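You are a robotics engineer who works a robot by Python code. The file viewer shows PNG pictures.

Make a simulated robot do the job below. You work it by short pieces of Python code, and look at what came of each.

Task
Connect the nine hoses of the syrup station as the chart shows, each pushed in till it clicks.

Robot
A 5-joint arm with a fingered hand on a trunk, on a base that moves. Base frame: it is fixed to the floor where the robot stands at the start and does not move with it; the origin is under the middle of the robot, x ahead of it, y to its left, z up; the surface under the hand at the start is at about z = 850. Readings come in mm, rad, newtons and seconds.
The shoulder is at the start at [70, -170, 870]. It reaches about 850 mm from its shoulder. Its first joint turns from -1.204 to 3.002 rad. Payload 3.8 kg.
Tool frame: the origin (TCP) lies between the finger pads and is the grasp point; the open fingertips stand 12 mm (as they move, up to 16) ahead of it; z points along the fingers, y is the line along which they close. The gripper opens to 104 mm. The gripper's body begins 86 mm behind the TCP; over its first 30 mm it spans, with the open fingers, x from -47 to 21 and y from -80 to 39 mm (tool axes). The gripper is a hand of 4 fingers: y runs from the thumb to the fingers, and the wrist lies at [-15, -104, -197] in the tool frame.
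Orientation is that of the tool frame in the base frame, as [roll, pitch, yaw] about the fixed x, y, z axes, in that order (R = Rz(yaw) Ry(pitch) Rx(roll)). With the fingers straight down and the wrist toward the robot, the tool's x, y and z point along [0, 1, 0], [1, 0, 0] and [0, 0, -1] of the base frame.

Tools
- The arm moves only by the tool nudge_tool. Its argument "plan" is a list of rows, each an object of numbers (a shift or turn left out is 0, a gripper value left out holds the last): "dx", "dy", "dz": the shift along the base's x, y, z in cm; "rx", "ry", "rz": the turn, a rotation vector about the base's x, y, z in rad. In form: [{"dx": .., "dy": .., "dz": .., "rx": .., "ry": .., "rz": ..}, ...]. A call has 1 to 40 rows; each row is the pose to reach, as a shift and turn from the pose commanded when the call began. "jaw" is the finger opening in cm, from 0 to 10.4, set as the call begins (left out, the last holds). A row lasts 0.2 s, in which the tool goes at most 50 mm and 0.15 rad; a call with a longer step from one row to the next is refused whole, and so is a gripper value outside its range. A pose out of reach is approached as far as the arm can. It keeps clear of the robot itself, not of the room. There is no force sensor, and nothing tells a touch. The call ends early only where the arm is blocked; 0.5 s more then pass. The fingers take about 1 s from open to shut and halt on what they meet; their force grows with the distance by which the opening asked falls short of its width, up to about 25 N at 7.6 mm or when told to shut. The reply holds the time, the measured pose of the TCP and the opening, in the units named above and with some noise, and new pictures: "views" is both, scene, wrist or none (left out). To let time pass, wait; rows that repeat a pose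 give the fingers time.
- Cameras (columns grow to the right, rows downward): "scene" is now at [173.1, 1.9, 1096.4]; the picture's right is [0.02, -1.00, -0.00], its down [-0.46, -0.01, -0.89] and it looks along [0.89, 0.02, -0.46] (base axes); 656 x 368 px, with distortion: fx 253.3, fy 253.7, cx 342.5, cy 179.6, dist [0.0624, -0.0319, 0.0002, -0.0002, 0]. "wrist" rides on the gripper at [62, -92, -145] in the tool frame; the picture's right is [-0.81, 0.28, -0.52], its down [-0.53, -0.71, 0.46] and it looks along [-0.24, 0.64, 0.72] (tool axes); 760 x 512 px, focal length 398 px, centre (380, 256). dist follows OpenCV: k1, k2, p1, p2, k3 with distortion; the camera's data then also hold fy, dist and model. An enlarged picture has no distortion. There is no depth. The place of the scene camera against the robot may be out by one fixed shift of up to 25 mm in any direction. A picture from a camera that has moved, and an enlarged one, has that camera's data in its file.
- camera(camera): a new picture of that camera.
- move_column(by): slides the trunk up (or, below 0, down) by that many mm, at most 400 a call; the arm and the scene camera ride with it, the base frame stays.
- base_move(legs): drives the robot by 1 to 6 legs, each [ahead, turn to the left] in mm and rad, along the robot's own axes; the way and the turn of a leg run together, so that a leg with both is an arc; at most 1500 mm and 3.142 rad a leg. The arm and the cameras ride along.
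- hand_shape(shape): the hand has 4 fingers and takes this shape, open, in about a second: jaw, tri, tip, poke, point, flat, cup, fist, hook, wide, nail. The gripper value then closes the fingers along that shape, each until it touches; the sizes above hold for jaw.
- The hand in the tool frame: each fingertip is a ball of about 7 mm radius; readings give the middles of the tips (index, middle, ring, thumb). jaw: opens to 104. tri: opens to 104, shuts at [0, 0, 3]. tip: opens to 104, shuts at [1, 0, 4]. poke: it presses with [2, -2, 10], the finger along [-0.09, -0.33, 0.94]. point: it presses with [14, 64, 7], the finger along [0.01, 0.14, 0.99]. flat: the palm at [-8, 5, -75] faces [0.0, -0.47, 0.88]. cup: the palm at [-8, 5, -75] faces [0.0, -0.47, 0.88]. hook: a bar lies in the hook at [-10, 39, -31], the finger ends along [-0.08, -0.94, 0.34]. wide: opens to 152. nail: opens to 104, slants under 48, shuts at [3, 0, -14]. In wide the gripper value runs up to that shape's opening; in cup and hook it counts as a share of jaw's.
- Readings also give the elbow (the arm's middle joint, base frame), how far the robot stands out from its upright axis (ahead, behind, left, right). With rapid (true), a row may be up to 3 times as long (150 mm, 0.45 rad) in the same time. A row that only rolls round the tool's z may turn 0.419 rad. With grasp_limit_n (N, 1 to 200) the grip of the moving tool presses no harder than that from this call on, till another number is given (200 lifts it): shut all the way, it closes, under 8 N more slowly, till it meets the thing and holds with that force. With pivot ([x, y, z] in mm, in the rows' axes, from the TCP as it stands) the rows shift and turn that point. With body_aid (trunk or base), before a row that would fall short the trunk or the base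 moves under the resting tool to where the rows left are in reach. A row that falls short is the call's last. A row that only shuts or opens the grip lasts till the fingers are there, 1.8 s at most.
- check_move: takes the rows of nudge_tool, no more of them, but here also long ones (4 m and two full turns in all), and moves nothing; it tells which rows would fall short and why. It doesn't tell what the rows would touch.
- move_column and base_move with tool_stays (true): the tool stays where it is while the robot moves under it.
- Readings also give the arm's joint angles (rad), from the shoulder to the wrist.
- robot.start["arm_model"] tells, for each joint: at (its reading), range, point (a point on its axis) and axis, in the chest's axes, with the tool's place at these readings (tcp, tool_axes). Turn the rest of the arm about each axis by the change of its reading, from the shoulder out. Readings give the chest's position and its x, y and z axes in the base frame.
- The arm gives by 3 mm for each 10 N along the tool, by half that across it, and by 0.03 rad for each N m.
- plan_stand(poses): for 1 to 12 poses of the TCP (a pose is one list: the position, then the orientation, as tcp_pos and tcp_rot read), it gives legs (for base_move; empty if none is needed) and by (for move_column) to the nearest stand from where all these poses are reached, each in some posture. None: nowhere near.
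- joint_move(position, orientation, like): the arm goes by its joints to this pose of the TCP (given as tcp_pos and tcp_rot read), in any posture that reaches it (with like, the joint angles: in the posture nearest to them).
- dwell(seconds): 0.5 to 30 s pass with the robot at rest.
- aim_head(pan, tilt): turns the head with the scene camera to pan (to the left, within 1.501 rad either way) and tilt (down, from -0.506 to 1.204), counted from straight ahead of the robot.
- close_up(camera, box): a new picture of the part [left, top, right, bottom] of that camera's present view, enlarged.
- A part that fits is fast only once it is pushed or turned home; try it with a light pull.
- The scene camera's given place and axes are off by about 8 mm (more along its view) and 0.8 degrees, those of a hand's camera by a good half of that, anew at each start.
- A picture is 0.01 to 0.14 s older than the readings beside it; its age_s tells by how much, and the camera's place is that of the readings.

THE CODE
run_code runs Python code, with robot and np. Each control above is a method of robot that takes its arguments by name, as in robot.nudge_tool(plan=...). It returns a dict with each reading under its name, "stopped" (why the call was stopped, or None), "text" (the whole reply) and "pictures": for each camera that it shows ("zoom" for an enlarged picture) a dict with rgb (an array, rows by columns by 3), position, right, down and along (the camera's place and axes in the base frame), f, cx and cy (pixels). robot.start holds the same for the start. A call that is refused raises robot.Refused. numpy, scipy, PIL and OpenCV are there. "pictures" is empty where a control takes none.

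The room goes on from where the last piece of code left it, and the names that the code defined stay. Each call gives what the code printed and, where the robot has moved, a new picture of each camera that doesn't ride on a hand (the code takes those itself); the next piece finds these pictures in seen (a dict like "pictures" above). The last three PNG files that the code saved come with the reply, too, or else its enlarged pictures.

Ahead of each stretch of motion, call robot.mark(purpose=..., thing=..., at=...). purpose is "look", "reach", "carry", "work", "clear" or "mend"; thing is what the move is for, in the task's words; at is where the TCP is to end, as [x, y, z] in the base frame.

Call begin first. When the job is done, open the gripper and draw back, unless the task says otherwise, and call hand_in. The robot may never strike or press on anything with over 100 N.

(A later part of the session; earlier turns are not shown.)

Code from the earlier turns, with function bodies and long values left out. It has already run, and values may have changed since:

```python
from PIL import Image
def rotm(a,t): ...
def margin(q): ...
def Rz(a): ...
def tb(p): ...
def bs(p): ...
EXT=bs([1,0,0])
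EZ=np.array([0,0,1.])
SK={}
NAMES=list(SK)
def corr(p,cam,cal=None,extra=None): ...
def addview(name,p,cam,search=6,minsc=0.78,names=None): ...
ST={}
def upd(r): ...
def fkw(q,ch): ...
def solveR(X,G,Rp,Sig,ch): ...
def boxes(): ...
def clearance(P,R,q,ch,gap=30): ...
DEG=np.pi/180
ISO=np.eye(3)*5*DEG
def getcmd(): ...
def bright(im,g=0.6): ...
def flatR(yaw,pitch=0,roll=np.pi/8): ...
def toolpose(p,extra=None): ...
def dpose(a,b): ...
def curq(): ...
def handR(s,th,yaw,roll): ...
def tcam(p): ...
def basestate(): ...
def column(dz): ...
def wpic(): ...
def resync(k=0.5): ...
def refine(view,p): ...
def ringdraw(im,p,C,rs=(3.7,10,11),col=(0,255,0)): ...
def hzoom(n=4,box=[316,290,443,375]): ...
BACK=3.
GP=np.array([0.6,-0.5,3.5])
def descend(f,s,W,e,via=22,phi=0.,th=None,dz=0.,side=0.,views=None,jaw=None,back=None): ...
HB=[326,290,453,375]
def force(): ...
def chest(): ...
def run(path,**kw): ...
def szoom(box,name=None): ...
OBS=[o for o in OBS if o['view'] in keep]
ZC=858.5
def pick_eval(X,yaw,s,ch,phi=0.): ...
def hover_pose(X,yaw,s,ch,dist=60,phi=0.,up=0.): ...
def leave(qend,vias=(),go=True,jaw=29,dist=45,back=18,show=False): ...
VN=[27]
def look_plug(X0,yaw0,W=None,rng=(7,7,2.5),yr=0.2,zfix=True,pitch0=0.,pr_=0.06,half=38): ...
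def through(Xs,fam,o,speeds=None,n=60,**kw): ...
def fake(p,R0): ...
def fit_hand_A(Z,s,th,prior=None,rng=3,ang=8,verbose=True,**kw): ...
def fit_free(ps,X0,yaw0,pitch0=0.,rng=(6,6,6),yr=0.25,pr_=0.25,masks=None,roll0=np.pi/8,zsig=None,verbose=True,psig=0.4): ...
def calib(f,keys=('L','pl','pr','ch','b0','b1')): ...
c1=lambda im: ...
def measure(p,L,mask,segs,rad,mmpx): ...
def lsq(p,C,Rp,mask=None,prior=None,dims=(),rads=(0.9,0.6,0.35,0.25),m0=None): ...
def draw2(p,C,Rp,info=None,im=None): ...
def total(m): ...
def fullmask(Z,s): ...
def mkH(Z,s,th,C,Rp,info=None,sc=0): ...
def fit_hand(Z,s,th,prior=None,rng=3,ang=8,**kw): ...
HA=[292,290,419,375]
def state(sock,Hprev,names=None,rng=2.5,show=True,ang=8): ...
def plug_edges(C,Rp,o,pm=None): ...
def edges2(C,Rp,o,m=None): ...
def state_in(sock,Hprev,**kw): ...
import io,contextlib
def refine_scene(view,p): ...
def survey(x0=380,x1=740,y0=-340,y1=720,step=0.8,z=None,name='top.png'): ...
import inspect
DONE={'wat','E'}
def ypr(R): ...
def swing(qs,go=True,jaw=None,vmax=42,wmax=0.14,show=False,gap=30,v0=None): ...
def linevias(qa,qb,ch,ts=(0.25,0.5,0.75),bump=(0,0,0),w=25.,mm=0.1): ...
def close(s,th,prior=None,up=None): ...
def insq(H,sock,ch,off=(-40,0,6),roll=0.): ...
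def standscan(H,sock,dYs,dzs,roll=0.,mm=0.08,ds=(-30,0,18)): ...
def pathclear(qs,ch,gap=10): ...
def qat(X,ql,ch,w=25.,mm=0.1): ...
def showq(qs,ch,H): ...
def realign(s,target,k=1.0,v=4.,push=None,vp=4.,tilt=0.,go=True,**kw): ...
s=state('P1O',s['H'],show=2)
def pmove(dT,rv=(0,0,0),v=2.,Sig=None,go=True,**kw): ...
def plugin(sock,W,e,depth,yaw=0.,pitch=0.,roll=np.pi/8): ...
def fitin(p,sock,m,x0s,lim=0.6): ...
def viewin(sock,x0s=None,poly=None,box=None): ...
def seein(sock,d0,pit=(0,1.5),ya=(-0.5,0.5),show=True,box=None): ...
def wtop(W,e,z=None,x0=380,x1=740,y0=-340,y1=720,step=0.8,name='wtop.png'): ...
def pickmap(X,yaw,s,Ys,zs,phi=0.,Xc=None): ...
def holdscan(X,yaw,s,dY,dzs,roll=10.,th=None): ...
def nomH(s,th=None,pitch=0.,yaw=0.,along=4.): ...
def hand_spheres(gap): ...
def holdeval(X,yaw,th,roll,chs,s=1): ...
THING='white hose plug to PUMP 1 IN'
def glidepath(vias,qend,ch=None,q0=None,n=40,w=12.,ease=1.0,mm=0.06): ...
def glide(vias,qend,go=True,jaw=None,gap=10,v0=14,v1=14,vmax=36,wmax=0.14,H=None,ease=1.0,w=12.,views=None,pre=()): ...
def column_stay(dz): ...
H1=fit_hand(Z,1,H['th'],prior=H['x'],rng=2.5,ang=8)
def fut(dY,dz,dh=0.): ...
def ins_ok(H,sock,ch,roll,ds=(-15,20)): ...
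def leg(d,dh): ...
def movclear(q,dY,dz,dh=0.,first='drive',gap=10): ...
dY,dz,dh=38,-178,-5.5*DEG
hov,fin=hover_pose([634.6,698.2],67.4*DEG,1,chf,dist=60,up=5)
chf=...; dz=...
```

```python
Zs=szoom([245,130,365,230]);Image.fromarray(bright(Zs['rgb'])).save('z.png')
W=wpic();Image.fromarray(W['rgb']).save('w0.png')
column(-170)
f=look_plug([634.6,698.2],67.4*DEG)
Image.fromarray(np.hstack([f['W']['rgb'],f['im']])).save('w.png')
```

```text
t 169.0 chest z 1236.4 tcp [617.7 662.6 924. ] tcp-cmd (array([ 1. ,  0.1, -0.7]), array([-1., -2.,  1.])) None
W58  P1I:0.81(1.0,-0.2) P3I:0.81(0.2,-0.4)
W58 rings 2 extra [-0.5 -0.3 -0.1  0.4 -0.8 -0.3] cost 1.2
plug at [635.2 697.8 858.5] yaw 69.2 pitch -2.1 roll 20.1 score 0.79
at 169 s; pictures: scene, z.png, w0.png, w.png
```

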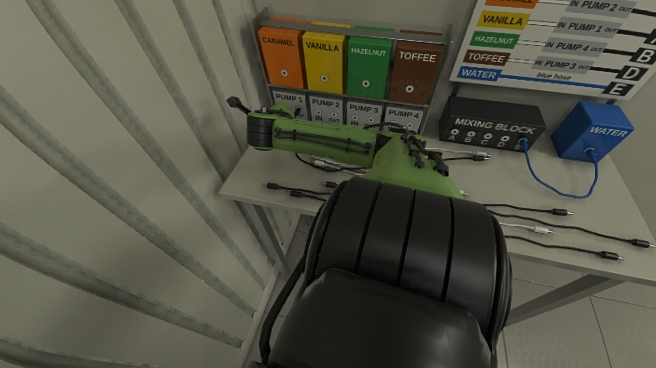

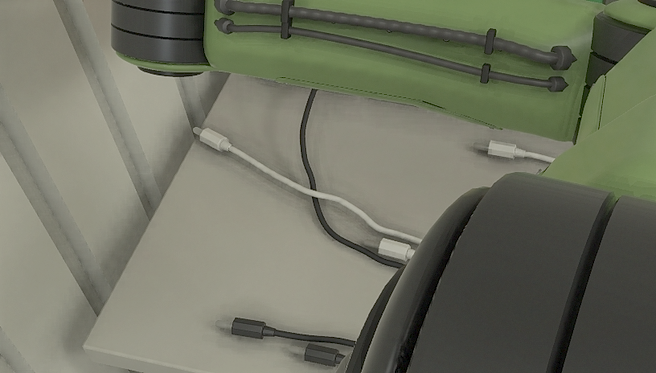

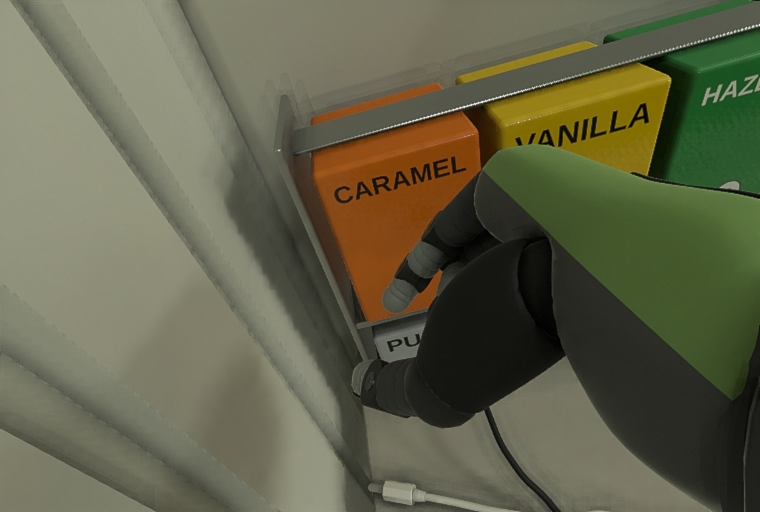

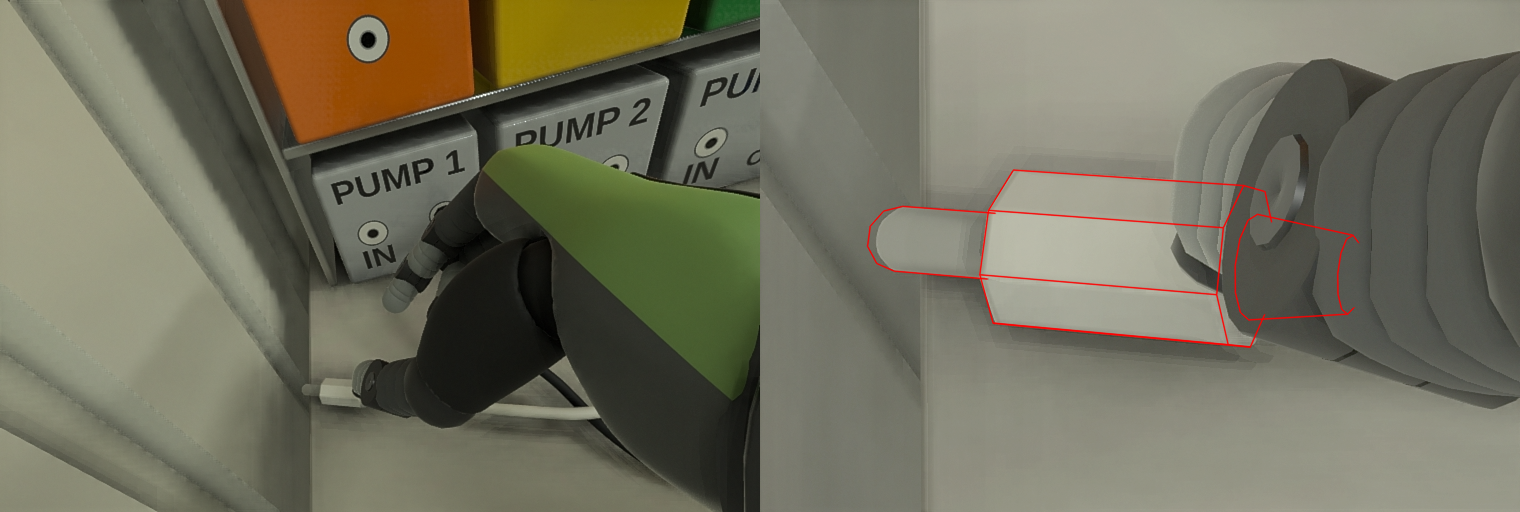

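```python
def settle(f,x,y,yaw):
    f['C']=bs([x,y,ZC]);f['R']=flatR(yaw);f['X']=np.array([x,y,ZC]);f['yaw']=yaw
settle(f,634.9,698,68*DEG)
print(ST['tips'][[0,3]])
th,r=descend(f,1,f['W'],f['e'],dz=0.8)
print(ST['tips'][[0,3]])
def tipsw(W,e):
    Pt,Rt=toolpose(W,e);return [tb(Pt+Rt@t_) for t_ in np.array(ST['tips'])[[0,3]]]
f2=look_plug([634.9,698],68*DEG,half=32);print('tips in table frame',np.round(tipsw(f2['W'],f2['e']),1))
Z=hzoom(1,HA)
Image.fromarray(np.hstack([f2['im'],bright(Z['rgb'])])).save('w.png')
```

```text
[[ -0.3  21.2   3.6]
 [  0.  -22.3   2.6]]
theta 34.1 dev [-1.1 -0.7 -0.8] off [ 1.6 -1.4 -0.3] q [ 0.22  0.8   1.38 -1.29  2.03]
rows 5 min clear (18.5, 'ringKn', 'table') min margin 0.65
t 170.4 tcp [633.6 695.9 862. ] err [ 1.9  1.8 -0.2] [ 3. -1.  4.] gap 29.2 trunk+0 stopped: None
   push 3 N, side lean -0.4
[[ -0.3  21.2   3.6]
 [  0.9 -20.7   3.3]]
W59  P2I:0.78(0.2,-1.2)
W59 rings 1 extra [-1.1 -1.5 -0.9  0.3 -0.2  0.5] cost 0.6
plug at [634.7 698.5 859.2] yaw 71.0 pitch -0.4 roll 18.6 score 1.22
tips in table frame [[653.1 688.6 860.1]
 [614.7 705.4 860.6]]
at 170 s; pictures: scene, w.png
```

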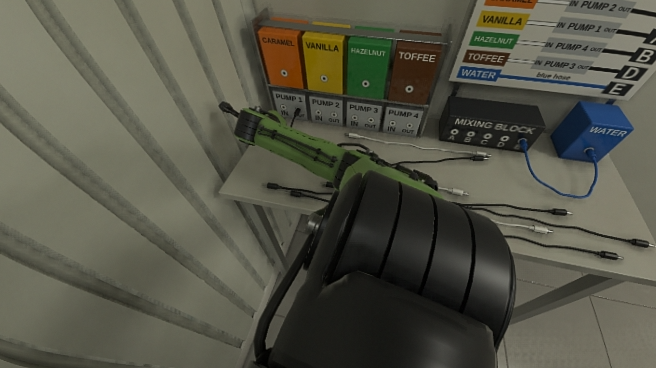

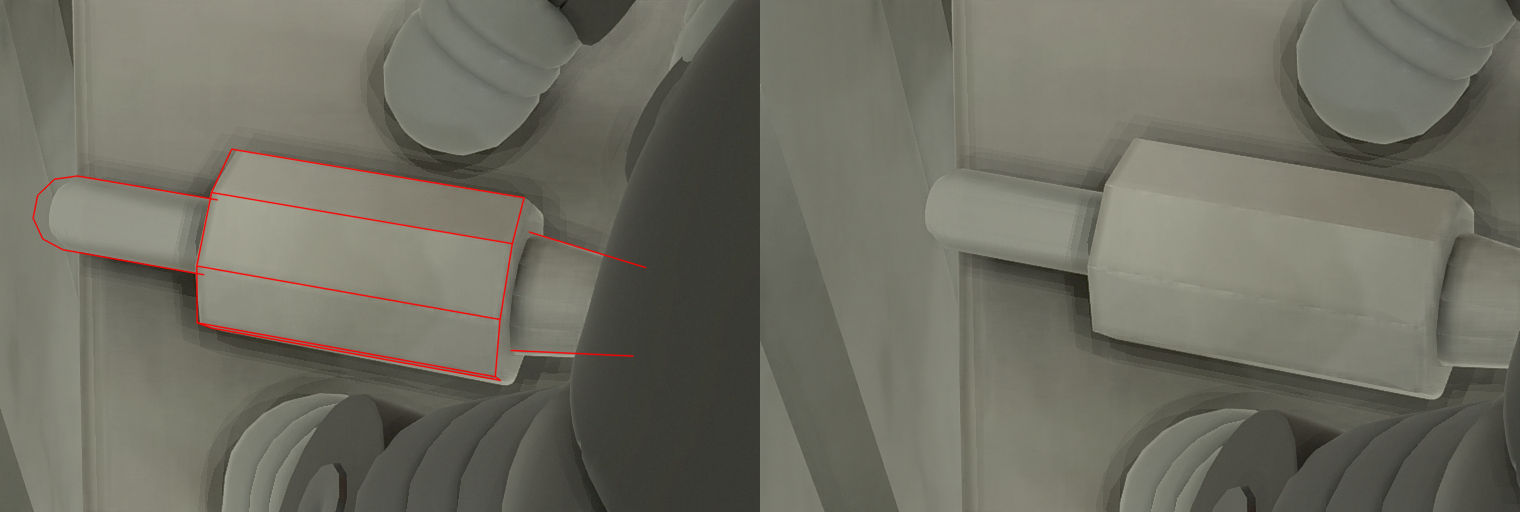

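```python
def gauge():
    print('tips',np.array(ST['tips'])[[0,3]].round(1).tolist(),'gap',ST['gap'])
Pc,Rc=getcmd();q=solveR(Pc+Rc@GP+0.8*EZ+bs([0.5,0,0]),GP,Rc,ISO,chest())
run([q]*5,jaw=0);gauge()
Z=hzoom(1,HA);H=fit_hand(Z,1,th,prior=np.array([BACK,1.5,-1,0,0,0.]),rng=3,ang=7)
Image.fromarray(np.hstack([H['im'],bright(Z['rgb'])])).save('w.png')
```

```text
t 171.8 tcp [633.4 694.2 862.3] err [ 1.2  0.  -0.7] [ 0. -1.  3.] gap 12.7 trunk+0 stopped: None
   push 1 N, side lean 0.0
tips [[0.6, 11.6, 3.9], [1.2, -12.1, 1.6]] gap 12.7
in hand: along,side,up [1.56 0.58 0.65] pitch,yaw,roll [ 6.1  1.4 -4.9] score 1.14 cost 4.3 n 18 tip [24.4 -1.8 22.6] spread 0.0 coarse [25.7 -2.6 22. ]
at 172 s; pictures: scene, w.png
```

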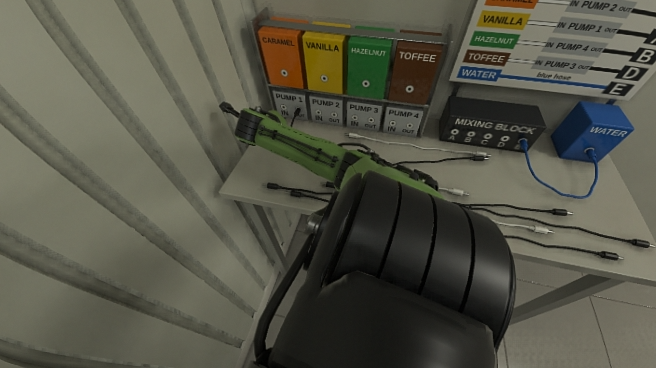

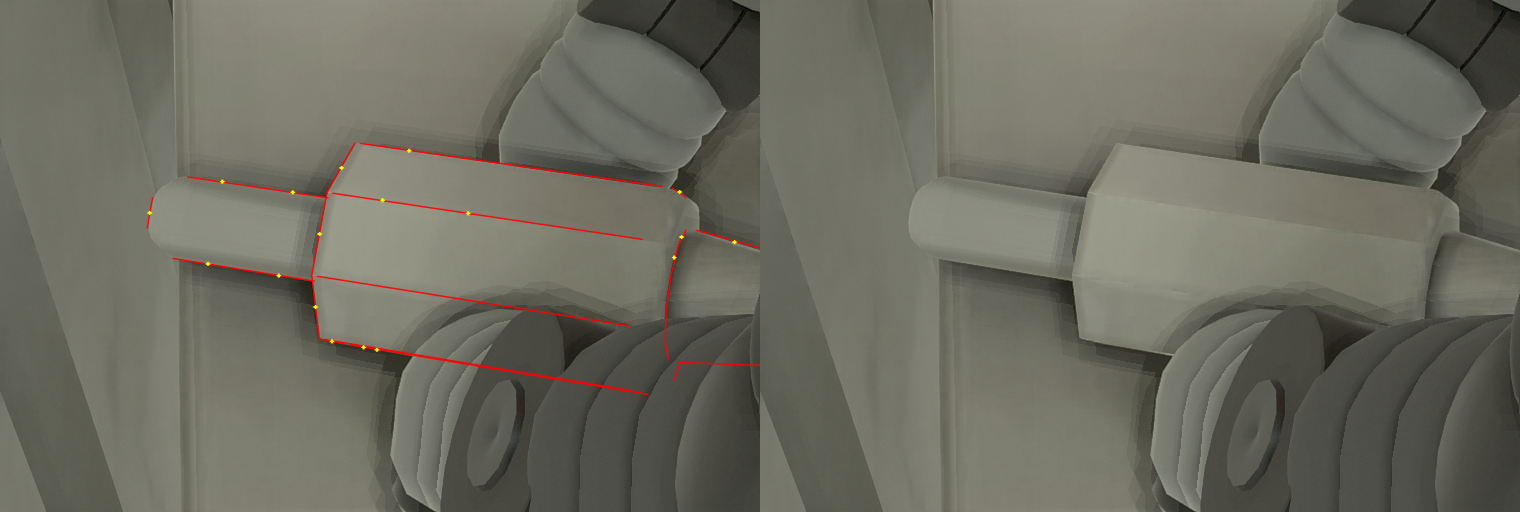

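```python
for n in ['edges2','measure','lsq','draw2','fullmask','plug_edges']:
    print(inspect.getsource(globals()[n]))
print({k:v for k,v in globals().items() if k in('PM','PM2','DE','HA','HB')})
im=Z['rgb'].astype(float);g=im.mean(2);lo,hi=np.percentile(g,[20,99.5])
Image.fromarray(np.clip((im-lo)/(hi-lo)*255,0,255).astype(np.uint8)).resize((1520,1024),Image.BICUBIC).save('z.png')
```

```text
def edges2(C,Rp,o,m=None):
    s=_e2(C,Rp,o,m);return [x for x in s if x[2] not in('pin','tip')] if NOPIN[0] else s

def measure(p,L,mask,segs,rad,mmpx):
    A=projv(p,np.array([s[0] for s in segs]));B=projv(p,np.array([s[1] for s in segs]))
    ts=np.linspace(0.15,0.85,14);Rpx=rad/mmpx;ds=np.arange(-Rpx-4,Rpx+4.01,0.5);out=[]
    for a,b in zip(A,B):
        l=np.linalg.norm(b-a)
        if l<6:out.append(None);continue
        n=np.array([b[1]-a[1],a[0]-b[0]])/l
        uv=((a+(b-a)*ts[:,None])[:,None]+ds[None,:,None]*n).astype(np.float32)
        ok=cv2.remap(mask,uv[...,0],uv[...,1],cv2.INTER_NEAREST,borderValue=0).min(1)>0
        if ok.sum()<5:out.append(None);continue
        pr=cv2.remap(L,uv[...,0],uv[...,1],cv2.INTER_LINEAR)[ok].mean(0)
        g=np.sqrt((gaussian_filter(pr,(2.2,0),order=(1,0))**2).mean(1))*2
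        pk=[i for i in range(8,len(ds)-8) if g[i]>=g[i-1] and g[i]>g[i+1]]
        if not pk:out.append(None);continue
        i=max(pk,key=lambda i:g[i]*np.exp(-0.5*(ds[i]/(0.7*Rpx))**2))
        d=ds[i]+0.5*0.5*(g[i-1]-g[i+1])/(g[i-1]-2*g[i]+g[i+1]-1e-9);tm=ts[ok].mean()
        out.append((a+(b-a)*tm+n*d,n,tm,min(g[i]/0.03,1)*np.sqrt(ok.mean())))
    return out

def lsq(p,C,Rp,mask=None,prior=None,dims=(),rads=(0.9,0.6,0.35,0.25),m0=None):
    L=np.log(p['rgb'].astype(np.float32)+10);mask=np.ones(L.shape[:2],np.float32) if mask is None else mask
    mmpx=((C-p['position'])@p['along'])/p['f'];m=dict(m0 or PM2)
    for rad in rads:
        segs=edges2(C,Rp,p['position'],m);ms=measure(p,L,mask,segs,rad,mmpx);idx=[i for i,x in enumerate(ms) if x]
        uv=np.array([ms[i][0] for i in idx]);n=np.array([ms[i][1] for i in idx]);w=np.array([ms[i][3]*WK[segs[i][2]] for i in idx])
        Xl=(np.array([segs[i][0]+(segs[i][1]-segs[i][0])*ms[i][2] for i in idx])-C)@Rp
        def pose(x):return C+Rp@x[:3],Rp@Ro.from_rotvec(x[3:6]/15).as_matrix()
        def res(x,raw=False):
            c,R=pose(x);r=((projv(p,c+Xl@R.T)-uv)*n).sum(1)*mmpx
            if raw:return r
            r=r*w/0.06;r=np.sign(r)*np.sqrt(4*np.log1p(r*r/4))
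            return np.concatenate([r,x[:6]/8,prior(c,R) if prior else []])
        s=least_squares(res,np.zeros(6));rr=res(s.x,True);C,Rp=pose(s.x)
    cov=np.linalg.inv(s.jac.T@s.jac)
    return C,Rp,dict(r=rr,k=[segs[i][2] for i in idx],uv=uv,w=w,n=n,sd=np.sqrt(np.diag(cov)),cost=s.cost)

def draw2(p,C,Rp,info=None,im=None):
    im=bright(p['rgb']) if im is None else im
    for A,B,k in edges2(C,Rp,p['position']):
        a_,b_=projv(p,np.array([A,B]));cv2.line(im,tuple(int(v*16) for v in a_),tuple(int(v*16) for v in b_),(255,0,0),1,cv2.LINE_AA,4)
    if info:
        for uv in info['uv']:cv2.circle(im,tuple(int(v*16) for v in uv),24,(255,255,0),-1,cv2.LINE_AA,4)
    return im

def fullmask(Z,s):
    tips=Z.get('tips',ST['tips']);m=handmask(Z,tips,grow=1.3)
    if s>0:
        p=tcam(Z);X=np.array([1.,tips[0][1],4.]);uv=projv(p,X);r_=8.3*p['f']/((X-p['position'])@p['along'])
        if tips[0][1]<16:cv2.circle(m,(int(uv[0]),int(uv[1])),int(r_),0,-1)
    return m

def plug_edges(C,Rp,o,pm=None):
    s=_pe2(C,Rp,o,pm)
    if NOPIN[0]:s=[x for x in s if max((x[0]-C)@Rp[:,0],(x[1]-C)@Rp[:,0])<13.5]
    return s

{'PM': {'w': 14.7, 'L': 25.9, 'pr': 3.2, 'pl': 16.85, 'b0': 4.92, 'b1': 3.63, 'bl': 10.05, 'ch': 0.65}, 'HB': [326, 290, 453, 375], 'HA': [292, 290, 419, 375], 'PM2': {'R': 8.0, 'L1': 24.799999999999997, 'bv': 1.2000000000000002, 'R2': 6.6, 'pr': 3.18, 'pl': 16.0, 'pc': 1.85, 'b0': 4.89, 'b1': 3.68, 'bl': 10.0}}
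at 172 s; pictures: z.png
```

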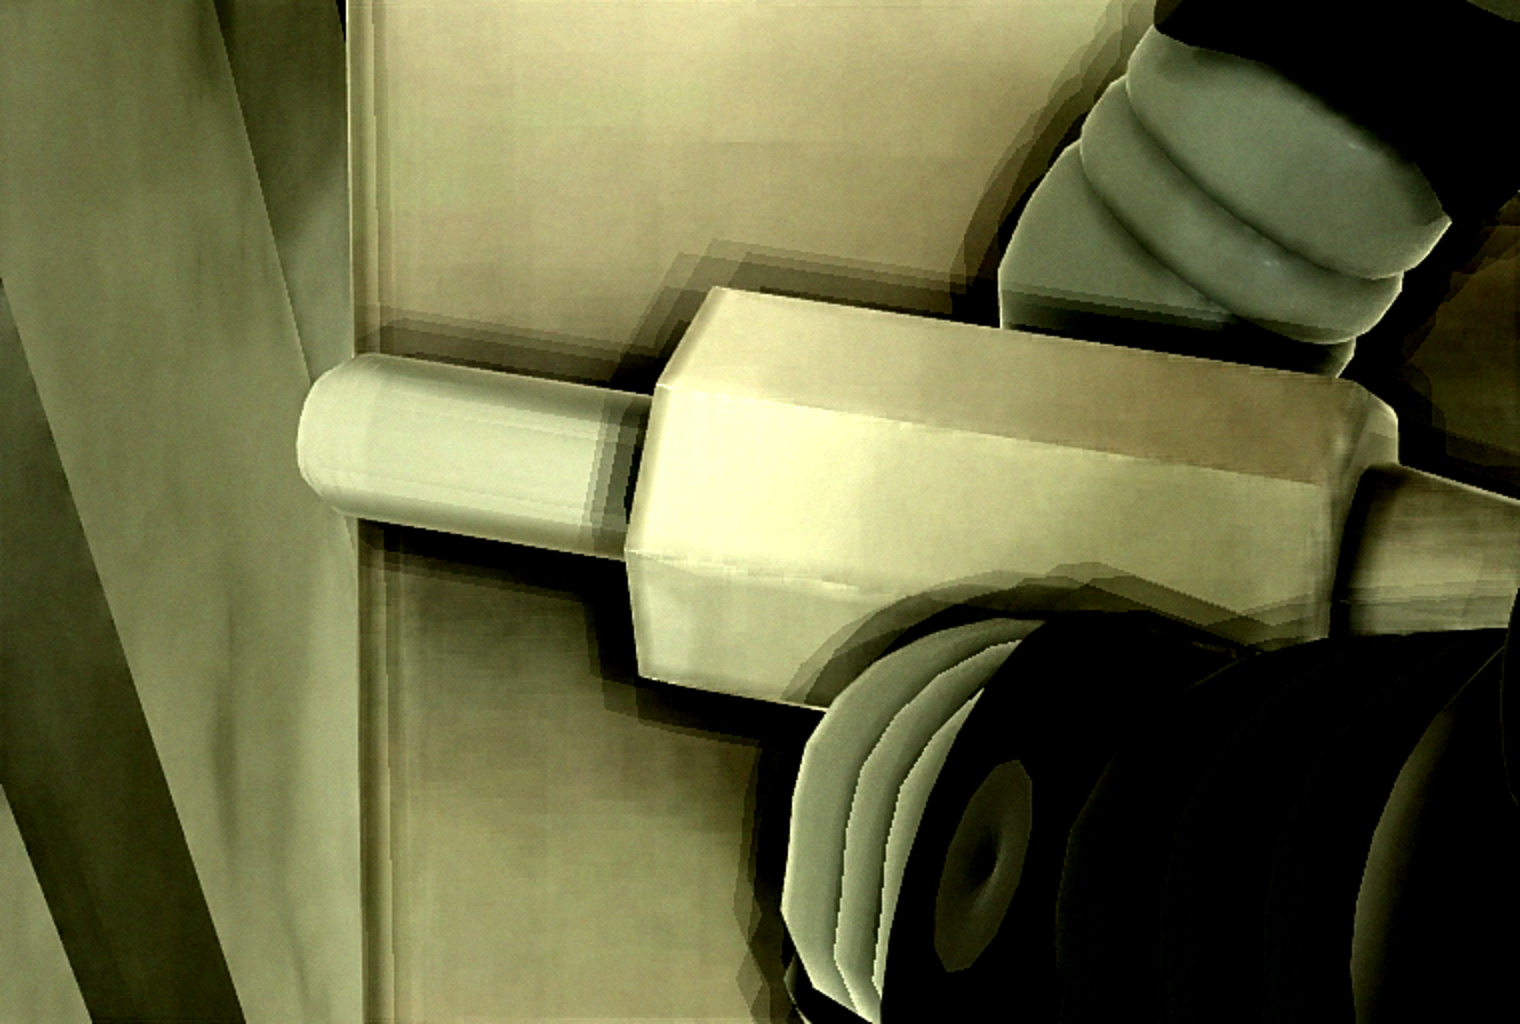

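```python
_boxes0=boxes
def boxes():
    b=_boxes0()
    for n in DONE:
        X=tb(SK[n]);b['plug'+n]=([X[0]-28,X[1]-7,X[2]-7],[X[0],X[1]+7,X[2]+7]);b['boot'+n]=([X[0]-60,X[1]-3.5,X[2]-4],[X[0]-28,X[1]+3.5,X[2]+3.5])
    return b
for Hh in (H,nomH(1,th,0),nomH(1,th,-6)):print([ins_ok(Hh,'P1I',chest(),25,ds=(d,)) for d in (-20,0,17)])
Hm=nomH(1,th,pitch=2,along=2)
end=insq(Hm,'P1I',chest(),off=(-7,0,1),roll=25)
_=glide([[636,695,885],[660,672,903]],end['q'],go=False,H=Hm,vmax=24,v0=12,v1=9)
```

```text
[{'roll': 29, 'q3': 0.99, 'm': 0.01, 'cl': (15.1, 'idxPIP', 'bootP1O')}, {'roll': 30, 'q3': 0.89, 'm': 0.03, 'cl': (3.4, 'idxPIP', 'bootP1O')}, {'roll': 31, 'q3': 0.8, 'm': 0.05, 'cl': (2.3, 'idxPIP', 'bootP1O')}]
[{'roll': 24, 'q3': 0.92, 'm': 0.16, 'cl': (14.6, 'idxDIP', 'bootP1O')}, {'roll': 25, 'q3': 0.82, 'm': 0.18, 'cl': (9.9, 'idxPIP', 'bootP1O')}, {'roll': 27, 'q3': 0.72, 'm': 0.2, 'cl': (1.2, 'ringPIP', 'bootP1O')}]
[{'roll': 21, 'q3': 0.8, 'm': 0.27, 'cl': (13.4, 'wrist', 'left')}, {'roll': 23, 'q3': 0.68, 'm': 0.31, 'cl': (14.0, 'idxDIP', 'bootP1O')}, {'roll': 25, 'q3': 0.57, 'm': 0.33, 'cl': (2.4, 'ringPIP', 'bootP1O')}]
rows 10 min clear (9.9, 'idxPIP', 'bootP1O') min margin 0.13
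   [633. 697. 866.] [ 0.24  0.8   1.38 -1.33  2.07] [ 0.44  0.9  -0.02] [ 0.9  -0.44 -0.01]
   [636. 695. 886.] [ 0.33  0.79  1.36 -1.49  2.24] [0.63 0.77 0.02] [ 0.77 -0.63 -0.12]
   [647. 684. 898.] [ 0.42  0.78  1.3  -1.62  2.4 ] [0.81 0.59 0.02] [ 0.58 -0.78 -0.21]
   [661. 671. 903.] [ 0.52  0.77  1.17 -1.7   2.57] [0.93 0.37 0.01] [ 0.36 -0.89 -0.29]
   [679. 663. 901.] [ 0.63  0.76  1.   -1.71  2.75] [ 0.99  0.14 -0.  ] [ 0.12 -0.92 -0.38]
   [692. 658. 896.] [ 0.69  0.76  0.89 -1.66  2.87] [ 1. -0.  0.] [-0.   -0.9  -0.44]
at 172 s; pictures: none, as the robot has not moved
```

```python
import time
t0=time.time();H0=fit_hand_A(Z,1,th,prior=H['x'],rng=2.5,ang=8,verbose=False);t1=time.time()
p=tcam(Z);m=fullmask(Z,1);lsq(p,H['C'],H['R'],m);t2=time.time();print(t1-t0,t2-t1)
t0=time.time();W=wpic();t1=time.time();addview('tmp',W,'wrist',names=[n for n in NAMES if n not in DONE],search=5);t2=time.time();e_=refine('tmp',W);print(t1-t0,t2-t1,time.time()-t2)
OBS[:]=[o for o in OBS if o['view']!='tmp']
```

```text
5.350573301315308 0.09413766860961914
tmp  P1I:0.82(-0.4,0.0) P2I:0.82(-0.2,0.0) P2O:0.79(-0.4,0.0)
tmp rings 3 extra [ 0.1 -0.3  0.2 -0.2  0.4  0.1] cost 0.4
0.7361786365509033 0.13329267501831055 0.024387836456298828
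at 172 s; pictures: none, as the robot has not moved
```

```python
def fit_fast(Z,Hp,pitches=(3,-3,-9,-15),verbose=True,ylat=-1.9,up0=None):
    s,th=Hp['s'],Hp['th'];p=tcam(Z);m=fullmask(Z,s);R0=handR(s,th,0,0);up0=float(np.clip(Hp['x'][2],-2,1)) if up0 is None else up0
    def pri(c,R):
        e=R[:,0];Xp=c+e*((GP-c)@e)
        return np.array([(Xp[1]-ylat)/0.8,((Xp-GP)@R0[:,2]-up0)/1.5])
    res=[];ax=R0[:,1]
    for dp in pitches:
        M=rotm(ax,dp*DEG);C,Rp,inf=lsq(p,GP+M@(Hp['C']-GP),M@Hp['R'],m,pri,rads=(1.3,0.9,0.5,0.3));res.append((inf['cost']-1.2*inf['w'].sum(),C,Rp,inf))
    res.sort(key=lambda t:t[0]);_,C0,R1,_=res[0]
    vd=C0-p['position'];vd/=np.linalg.norm(vd);a2=np.cross(R1[:,0],vd)
    for dp,dr in ((2.5,0),(-2.5,0),(0,7),(0,-7)):
        C,Rp,inf=lsq(p,C0,rotm(a2,dp*DEG)@R1@rotm(np.array([1.,0,0]),dr*DEG),m,pri,rads=(0.7,0.35,0.25));res.append((inf['cost']-1.2*inf['w'].sum(),C,Rp,inf))
    res.sort(key=lambda t:t[0]);sc,C,Rp,inf=res[0]
    H=mkH(Z,s,th,C,Rp,inf,-sc);x=H['x']
    if verbose:print('in hand: along,side,up',x[:3].round(2),'pitch,yaw,roll',(np.array([x[3]/15,x[4]/15,x[5]/8])/DEG).round(1),'merit %.1f cost %.1f n %d'%(-sc,inf['cost'],len(inf['r'])),'tip',H['tip'].round(1),'others',[round(-r_[0],1) for r_ in res[1:5]])
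    return H
t0=time.time();Hq=fit_fast(Z,H);print(time.time()-t0)
Hq=fit_fast(Z,dict(H,C=GP+rotm(handR(1,th,0,0)[:,1],10*DEG)@(H['C']-GP)+[0.8,0.5,0],R=rotm(handR(1,th,0,0)[:,1],10*DEG)@H['R']))
print(s['H']['tip'],s['H']['x']);Hq=fit_fast(s['Z'],dict(H1,th=s['H']['th']))
```

```text
in hand: along,side,up [1.53 0.63 0.74] pitch,yaw,roll [ 6.2  1.4 -4.9] merit 13.2 cost 3.4 n 18 tip [24.4 -1.8 22.5] others [np.float64(13.2), np.float64(13.2), np.float64(13.2), np.float64(13.1)]
0.7596969604492188
in hand: along,side,up [1.53 0.63 0.74] pitch,yaw,roll [ 6.2  1.4 -4.9] merit 13.2 cost 3.4 n 18 tip [24.4 -1.8 22.5] others [np.float64(13.2), np.float64(13.2), np.float64(13.1), np.float64(13.1)]
[30.903 -3.968 17.26 ] [ 5.04   2.462 -2.524 -4.494  0.545 -0.547]
in hand: along,side,up [ 5.04  2.21 -2.5 ] pitch,yaw,roll [-16.9   2.6  -8.8] merit 10.3 cost 2.6 n 14 tip [30.9 -4.  17.4] others [np.float64(9.9), np.float64(9.9), np.float64(9.9), np.float64(9.3)]
at 172 s; pictures: none, as the robot has not moved
```

```python
def state(sock,Hprev,show=2,**kw):
    VN[0]+=1;name='W%d'%VN[0];box=HB if Hprev['s']<0 else HA
    Z=hzoom(1,box);W=wpic()
    Hn=fit_fast(Z,Hprev,**kw) if Hprev['s']>0 else fit_hand(Z,Hprev['s'],Hprev['th'],prior=Hprev['x'],rng=2.5,ang=8)
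    with contextlib.redirect_stdout(io.StringIO()):
        addview(name,W,'wrist',names=[n for n in NAMES if n not in DONE],search=5,minsc=0.68)
        if Hprev['s']>0 and not any(o['view']==name and o['n']==sock for o in OBS):addview(name,Z,'wrist',names=[sock],search=3,minsc=0.6)
        e=refine(name,W)
    Pt,Rt=toolpose(W,e);rel=tb(Pt+Rt@Hn['tip']-SK[sock]);Pc,Rc=getcmd();ax=tb(Rt@Hn['e'])
    print('tip rel socket',rel.round(1),'yaw %.1f tilt %.1f'%(np.arcsin(ax[1])/DEG,np.arcsin(ax[2])/DEG),'tool-cmd',tb(Pt-Pc).round(1),'gap',ST['gap'],'tips',np.array(ST['tips'])[[0,3]].round(1).tolist(),'rings',[o['n'] for o in OBS if o['view']==name],'extra',e.round(1))
    im=ringdraw(Hn['im'].copy(),corr(Z,'wrist',extra=e),SK[sock])
    if show:Image.fromarray(np.hstack([W['rgb'],im]) if show==2 else im).save('w.png')
    return dict(W=W,Z=Z,H=Hn,e=e,rel=rel,P=Pt,R=Rt,im=im,yaw=np.arcsin(ax[1])/DEG,tilt=np.arcsin(ax[2])/DEG)
robot.mark(purpose='carry',thing=THING,at=[float(v) for v in SK['P1I']-20*EXT])
r=glide([[636,695,885],[660,672,903]],end['q'],H=Hm,vmax=24,v0=12,v1=9);gauge()
s=state('P1I',H)
```

```text
rows 10 min clear (9.9, 'idxPIP', 'bootP1O') min margin 0.13
t 174.3 tcp [689.8 657.  896.3] err [ 0.6  0.2 -2. ] [-1.  0. -1.] gap 13.1 trunk+0 stopped: None
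   push -1 N, side lean -0.0
tips [[0.6, 11.6, 3.9], [1.2, -12.1, 1.6]] gap 13.1
in hand: along,side,up [1.76 0.64 0.68] pitch,yaw,roll [ 7.   4.8 -5. ] merit 9.6 cost 5.5 n 19 tip [24.2 -3.5 22.9] others [np.float64(9.5), np.float64(9.2), np.float64(8.1), np.float64(8.0)]
tip rel socket [-5.7 -1.1 -1.1] yaw 6.5 tilt -2.5 tool-cmd [ 1.7 -3.1 -1.2] gap 13.1 tips [[0.6, 11.6, 3.9], [1.2, -12.1, 1.6]] rings ['car', 'P1I', 'P2I', 'P2O'] extra [-0.9  0.6 -1.7 -0.1 -2.8  0.9]
at 176 s; pictures: scene, w.png
```

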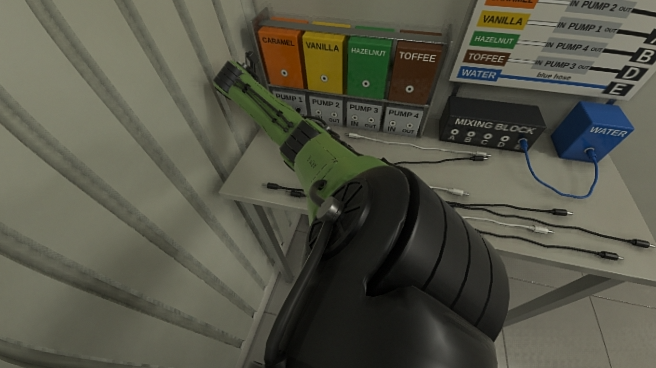

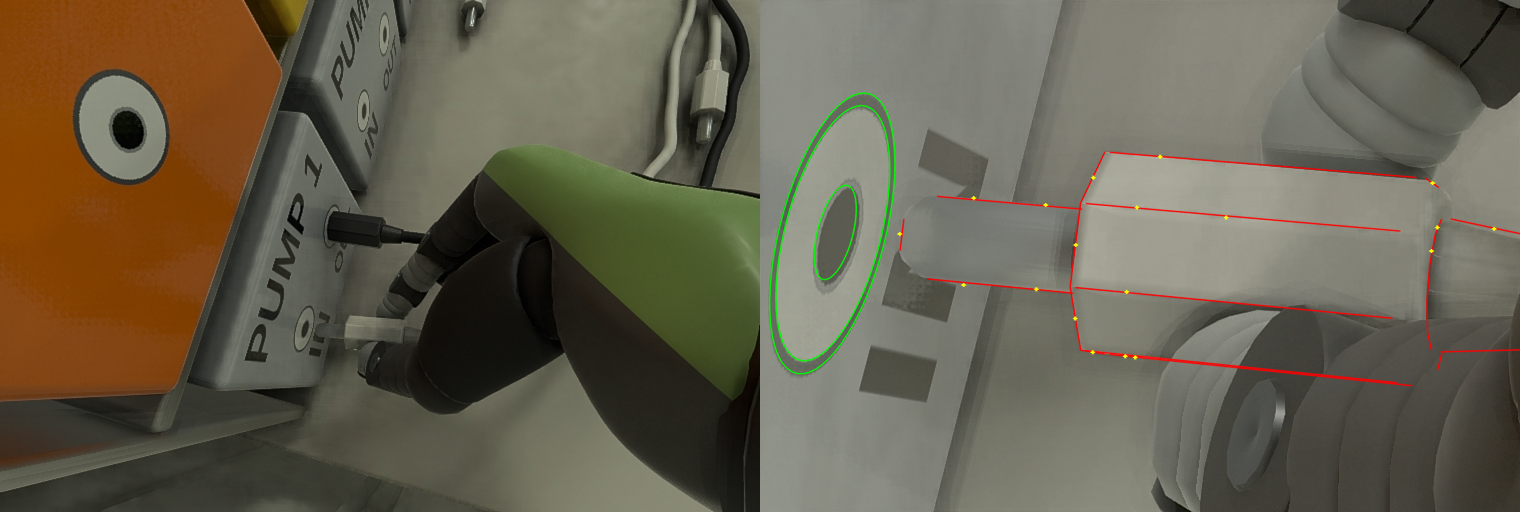

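```python
for k in (1,0.7,0.5):
    realign(s,[-2.5,0,0],k=k,go=False);realign(s,[-2.5,0,0],k=k,push=17,go=False)
```

```text
turn deg [-0.  -2.5 -6.5] roll 5.4 shift [3.2 1.1 1.1] clear (5.9, 'idxPIP', 'bootP1O') q [ 0.7   0.75  0.87 -1.63  3.02] m -0.02
turn deg [-0.  -2.5 -6.5] roll 7.0 shift [3.2 1.1 1.1] clear (2.8, 'idxPIP', 'bootP1O') q [ 0.75  0.76  0.76 -1.54  3.  ] m -0.02
turn deg [-0.  -1.8 -4.5] roll 3.9 shift [3.2 1.1 1.1] clear (6.6, 'idxPIP', 'bootP1O') q [ 0.7   0.75  0.87 -1.63  2.98] m 0.03
turn deg [-0.  -1.8 -4.5] roll 5.4 shift [3.2 1.1 1.1] clear (4.3, 'idxPIP', 'bootP1O') q [ 0.75  0.77  0.76 -1.55  2.95] m 0.03
turn deg [-0.  -1.3 -3.2] roll 2.9 shift [3.2 1.1 1.1] clear (7.4, 'idxPIP', 'bootP1O') q [ 0.7   0.76  0.87 -1.64  2.95] m 0.06
turn deg [-0.  -1.3 -3.2] roll 4.4 shift [3.2 1.1 1.1] clear (5.5, 'idxPIP', 'bootP1O') q [ 0.75  0.77  0.76 -1.55  2.92] m 0.06
at 176 s; pictures: none, as the robot has not moved
```

```python
realign(s,[-2.5,0,0],k=0.68,v=4)
s=state('P1I',s['H'],pitches=(2,-3))
if np.abs(s['rel'][1:]).max()<2 and s['H']['sc']>7:
    robot.mark(purpose='work',thing='push white hose plug into PUMP 1 IN',at=[float(v) for v in ST['P']+18*EXT])
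    realign(s,[-1.2,0,0],k=0,push=4,v=3,vp=3);gauge()
    W=wpic();Z=hzoom(1,HA);Image.fromarray(np.hstack([s['im'],bright(Z['rgb'])])).save('w.png')
```

```text
turn deg [ 0.  -1.7 -4.4] roll 3.8 shift [3.2 1.1 1.1] clear (6.6, 'idxPIP', 'bootP1O') q [ 0.7   0.75  0.87 -1.64  2.97] m 0.03
t 182.2 tcp [692.9 659.9 898.3] err [ 0.9 -0.5  0.1] [-2.  1.  6.] gap 13.1 trunk+0 stopped: None
   push 0 N, side lean 0.0
in hand: along,side,up [ 1.79  0.31 -0.82] pitch,yaw,roll [10.2  8.4 -6.9] merit 11.7 cost 3.4 n 17 tip [22.1 -5.  25.2] others [np.float64(11.7), np.float64(11.7), np.float64(11.7), np.float64(11.6)]
tip rel socket [-2.9  3.8 -1.4] yaw 7.2 tilt -1.6 tool-cmd [ 1.4 -2.4 -0.7] gap 13.1 tips [[0.6, 11.6, 3.9], [0.3, -12.3, 2.2]] rings ['car', 'P1I', 'P2I', 'P2O'] extra [-2.6 -0.4  0.8 -0.2 -1.5  0.8]
at 183 s; pictures: scene, w.png
```

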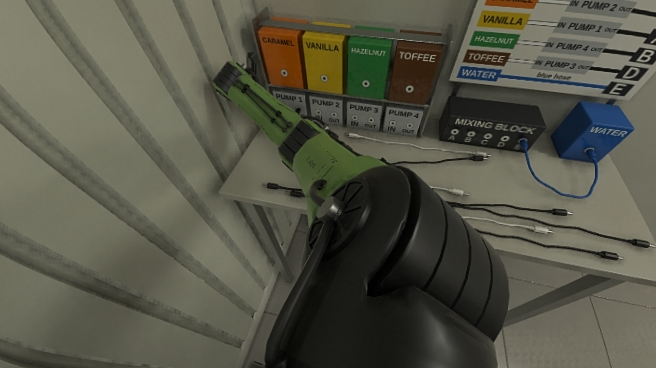

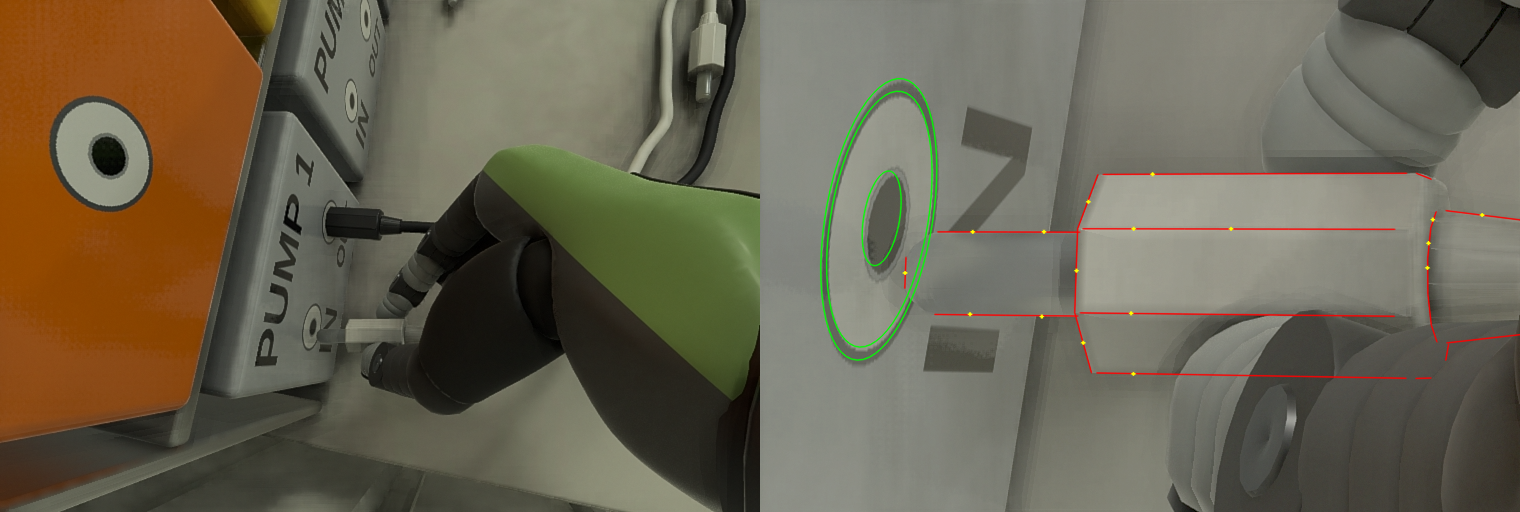

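```python
robot.mark(purpose='work',thing='push white hose plug into PUMP 1 IN',at=[float(v) for v in ST['P']+18*EXT])
s=state('P1I',s['H'],pitches=(0,3),show=False)
if np.abs(s['rel'][1:]).max()<9 and s['H']['sc']>7 and abs(s['yaw'])<13:
    realign(s,[-1.6,-0.5,0.1],k=0,push=3.8,v=5,vp=3);gauge()
    W=wpic();Z=hzoom(1,HA);Image.fromarray(np.hstack([s['im'],bright(Z['rgb'])])).save('w.png')
else:Image.fromarray(np.hstack([s['W']['rgb'],s['im']])).save('w.png')
```

```text
in hand: along,side,up [ 1.66  0.31 -0.82] pitch,yaw,roll [10.3  8.7 -8.9] merit 11.4 cost 3.7 n 18 tip [22.  -5.2 25.2] others [np.float64(11.4), np.float64(11.4), np.float64(11.1), np.float64(11.1)]
tip rel socket [-3.1  4.  -1.4] yaw 7.5 tilt -1.6 tool-cmd [ 1.4 -2.4 -0.7] gap 13.1 tips [[0.6, 11.6, 3.9], [0.3, -12.3, 2.2]] rings ['car', 'P1I', 'P2I', 'P2O'] extra [-2.6 -0.4  0.8 -0.2 -1.5  0.8]
turn deg [0. 0. 0.] roll -0.4 shift [ 1.5 -4.5  1.5] clear (7.5, 'idxPIP', 'bootP1O') q [ 0.7   0.76  0.85 -1.62  2.96] m 0.03
t 184.4 tcp [699.2 656.3 898.8] err [ 0.3  0.4 -0.9] [-3.  1.  4.] gap 13.0 trunk+0 stopped: None
   push 2 N, side lean 0.1
tips [[0.6, 11.6, 3.9], [-0.5, -13.1, 1.8]] gap 13.0
at 184 s; pictures: scene, w.png
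```

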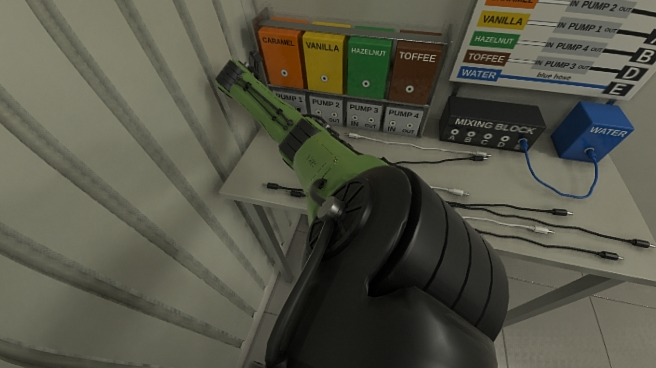

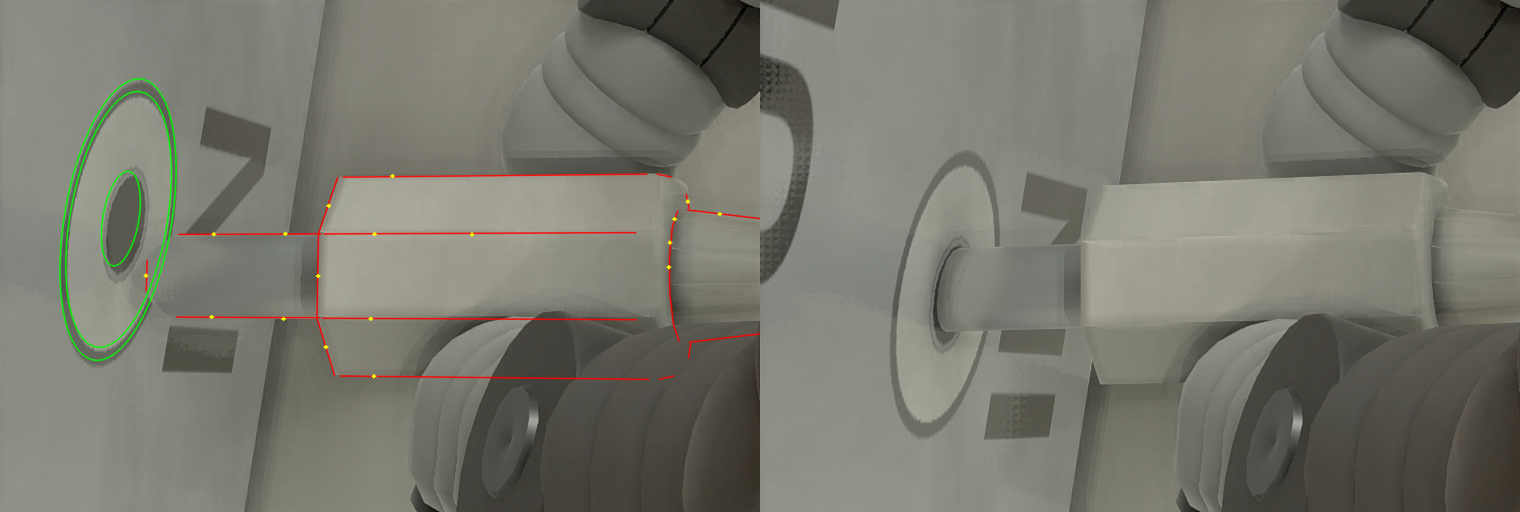

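```python
C,R=seein('P1I',3.5,pit=(-1,0.5),ya=(2,3.5))
print(curq().round(2))
for rv in ((0,3,-3),(0,6,-4),(0,8,-6)):pmove([4,4.5,0],rv=rv,go=False)
```

```text
W63  car:0.77(1.6,0.0) P2I:0.81(1.8,0.0) P2O:0.80(2.0,0.2)
W63 rings 3 extra [-0.8 -0.1 -0.8 -0.3 -1.4  0. ] cost 1.9
GP rel socket [-27.7  -4.8   1.4]
0.82 depth 2.9 yaw 10.1 pitch 3.9 roll 39.3 off 0.2 0.0 centre [-25.7  -4.4  -1.7]
0.82 depth 2.9 yaw 10.1 pitch 4.2 roll -5.7 off 0.2 0.1 centre [-25.7  -4.4  -1.9]
0.79 depth 2.9 yaw 9.8 pitch 3.9 roll -1.7 off 0.2 -0.1 centre [-25.6  -4.2  -1.8]
0.71 depth 3.4 yaw 9.6 pitch 6.1 roll 3.0 off 0.2 0.0 centre [-25.1  -4.   -2.7]
0.69 depth 2.6 yaw 9.3 pitch -0.8 roll 43.0 off 0.2 -0.1 centre [-26.   -4.1   0.3]
[ 0.7   0.76  0.85 -1.62  2.96]
u [0.17 0.   0.  ] q [ 0.81  0.76  0.71 -1.59  2.96] (8.0, 'idxPIP', 'bootP1O')
u [0.16 0.   0.  ] q [ 0.88  0.76  0.61 -1.58  2.93] (9.7, 'idxPIP', 'bootP1O')
u [ 0.26 -0.    0.01] q [ 0.94  0.76  0.52 -1.56  2.94] (10.3, 'idxPIP', 'bootP1O')
at 184 s; pictures: w.png
```

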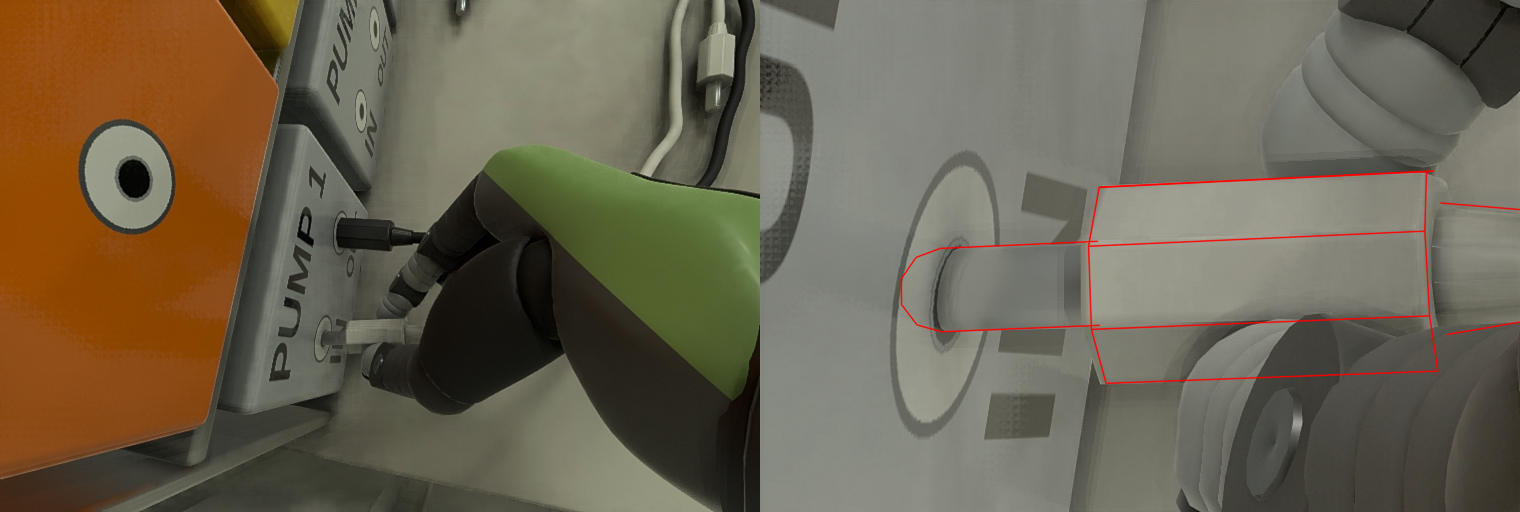

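```python
pmove([4.5,4.6,-0.8],rv=(0,3.5,-4.5),v=2.2);gauge()
C,R=seein('P1I',6.5,pit=(0,),ya=(0,1.5))
```

```text
u [0.24 0.   0.01] q [ 0.83  0.76  0.68 -1.58  2.98] (7.1, 'idxPIP', 'bootP1O')
t 185.4 tcp [703.6 659.4 900.2] err [ 0.2 -1.2  1.1] [-3. -0. -1.] gap 10.5 trunk+0 stopped: None
   push 4 N, side lean -0.5
tips [[0.6, 11.6, 3.9], [-4.9, -10.2, 2.2]] gap 10.5
W64  car:0.75(1.0,-2.4) P2I:0.77(0.2,-3.2)
W64 rings 2 extra [-0.1 -0.  -1.6  0.4 -1.2  1.6] cost 2.1
GP rel socket [-22.8  -1.5   1.4]
0.87 depth 5.4 yaw 4.2 pitch 0.0 roll 41.1 off -0.0 0.1 centre [-23.6  -1.8   0.1]
0.78 depth 4.7 yaw 4.1 pitch -0.0 roll 41.3 off -0.1 0.1 centre [-24.2  -1.8   0.1]
0.63 depth 7.1 yaw 4.3 pitch 2.5 roll -3.5 off -0.0 0.1 centre [-21.8  -1.7  -0.9]
0.57 depth 5.1 yaw 3.3 pitch 1.2 roll 3.8 off -0.1 0.0 centre [-23.9  -1.4  -0.5]
0.54 depth 5.8 yaw 3.2 pitch 7.5 roll 7.5 off -0.1 0.1 centre [-22.9  -1.4  -2.9]
at 185 s; pictures: scene, w.png
```

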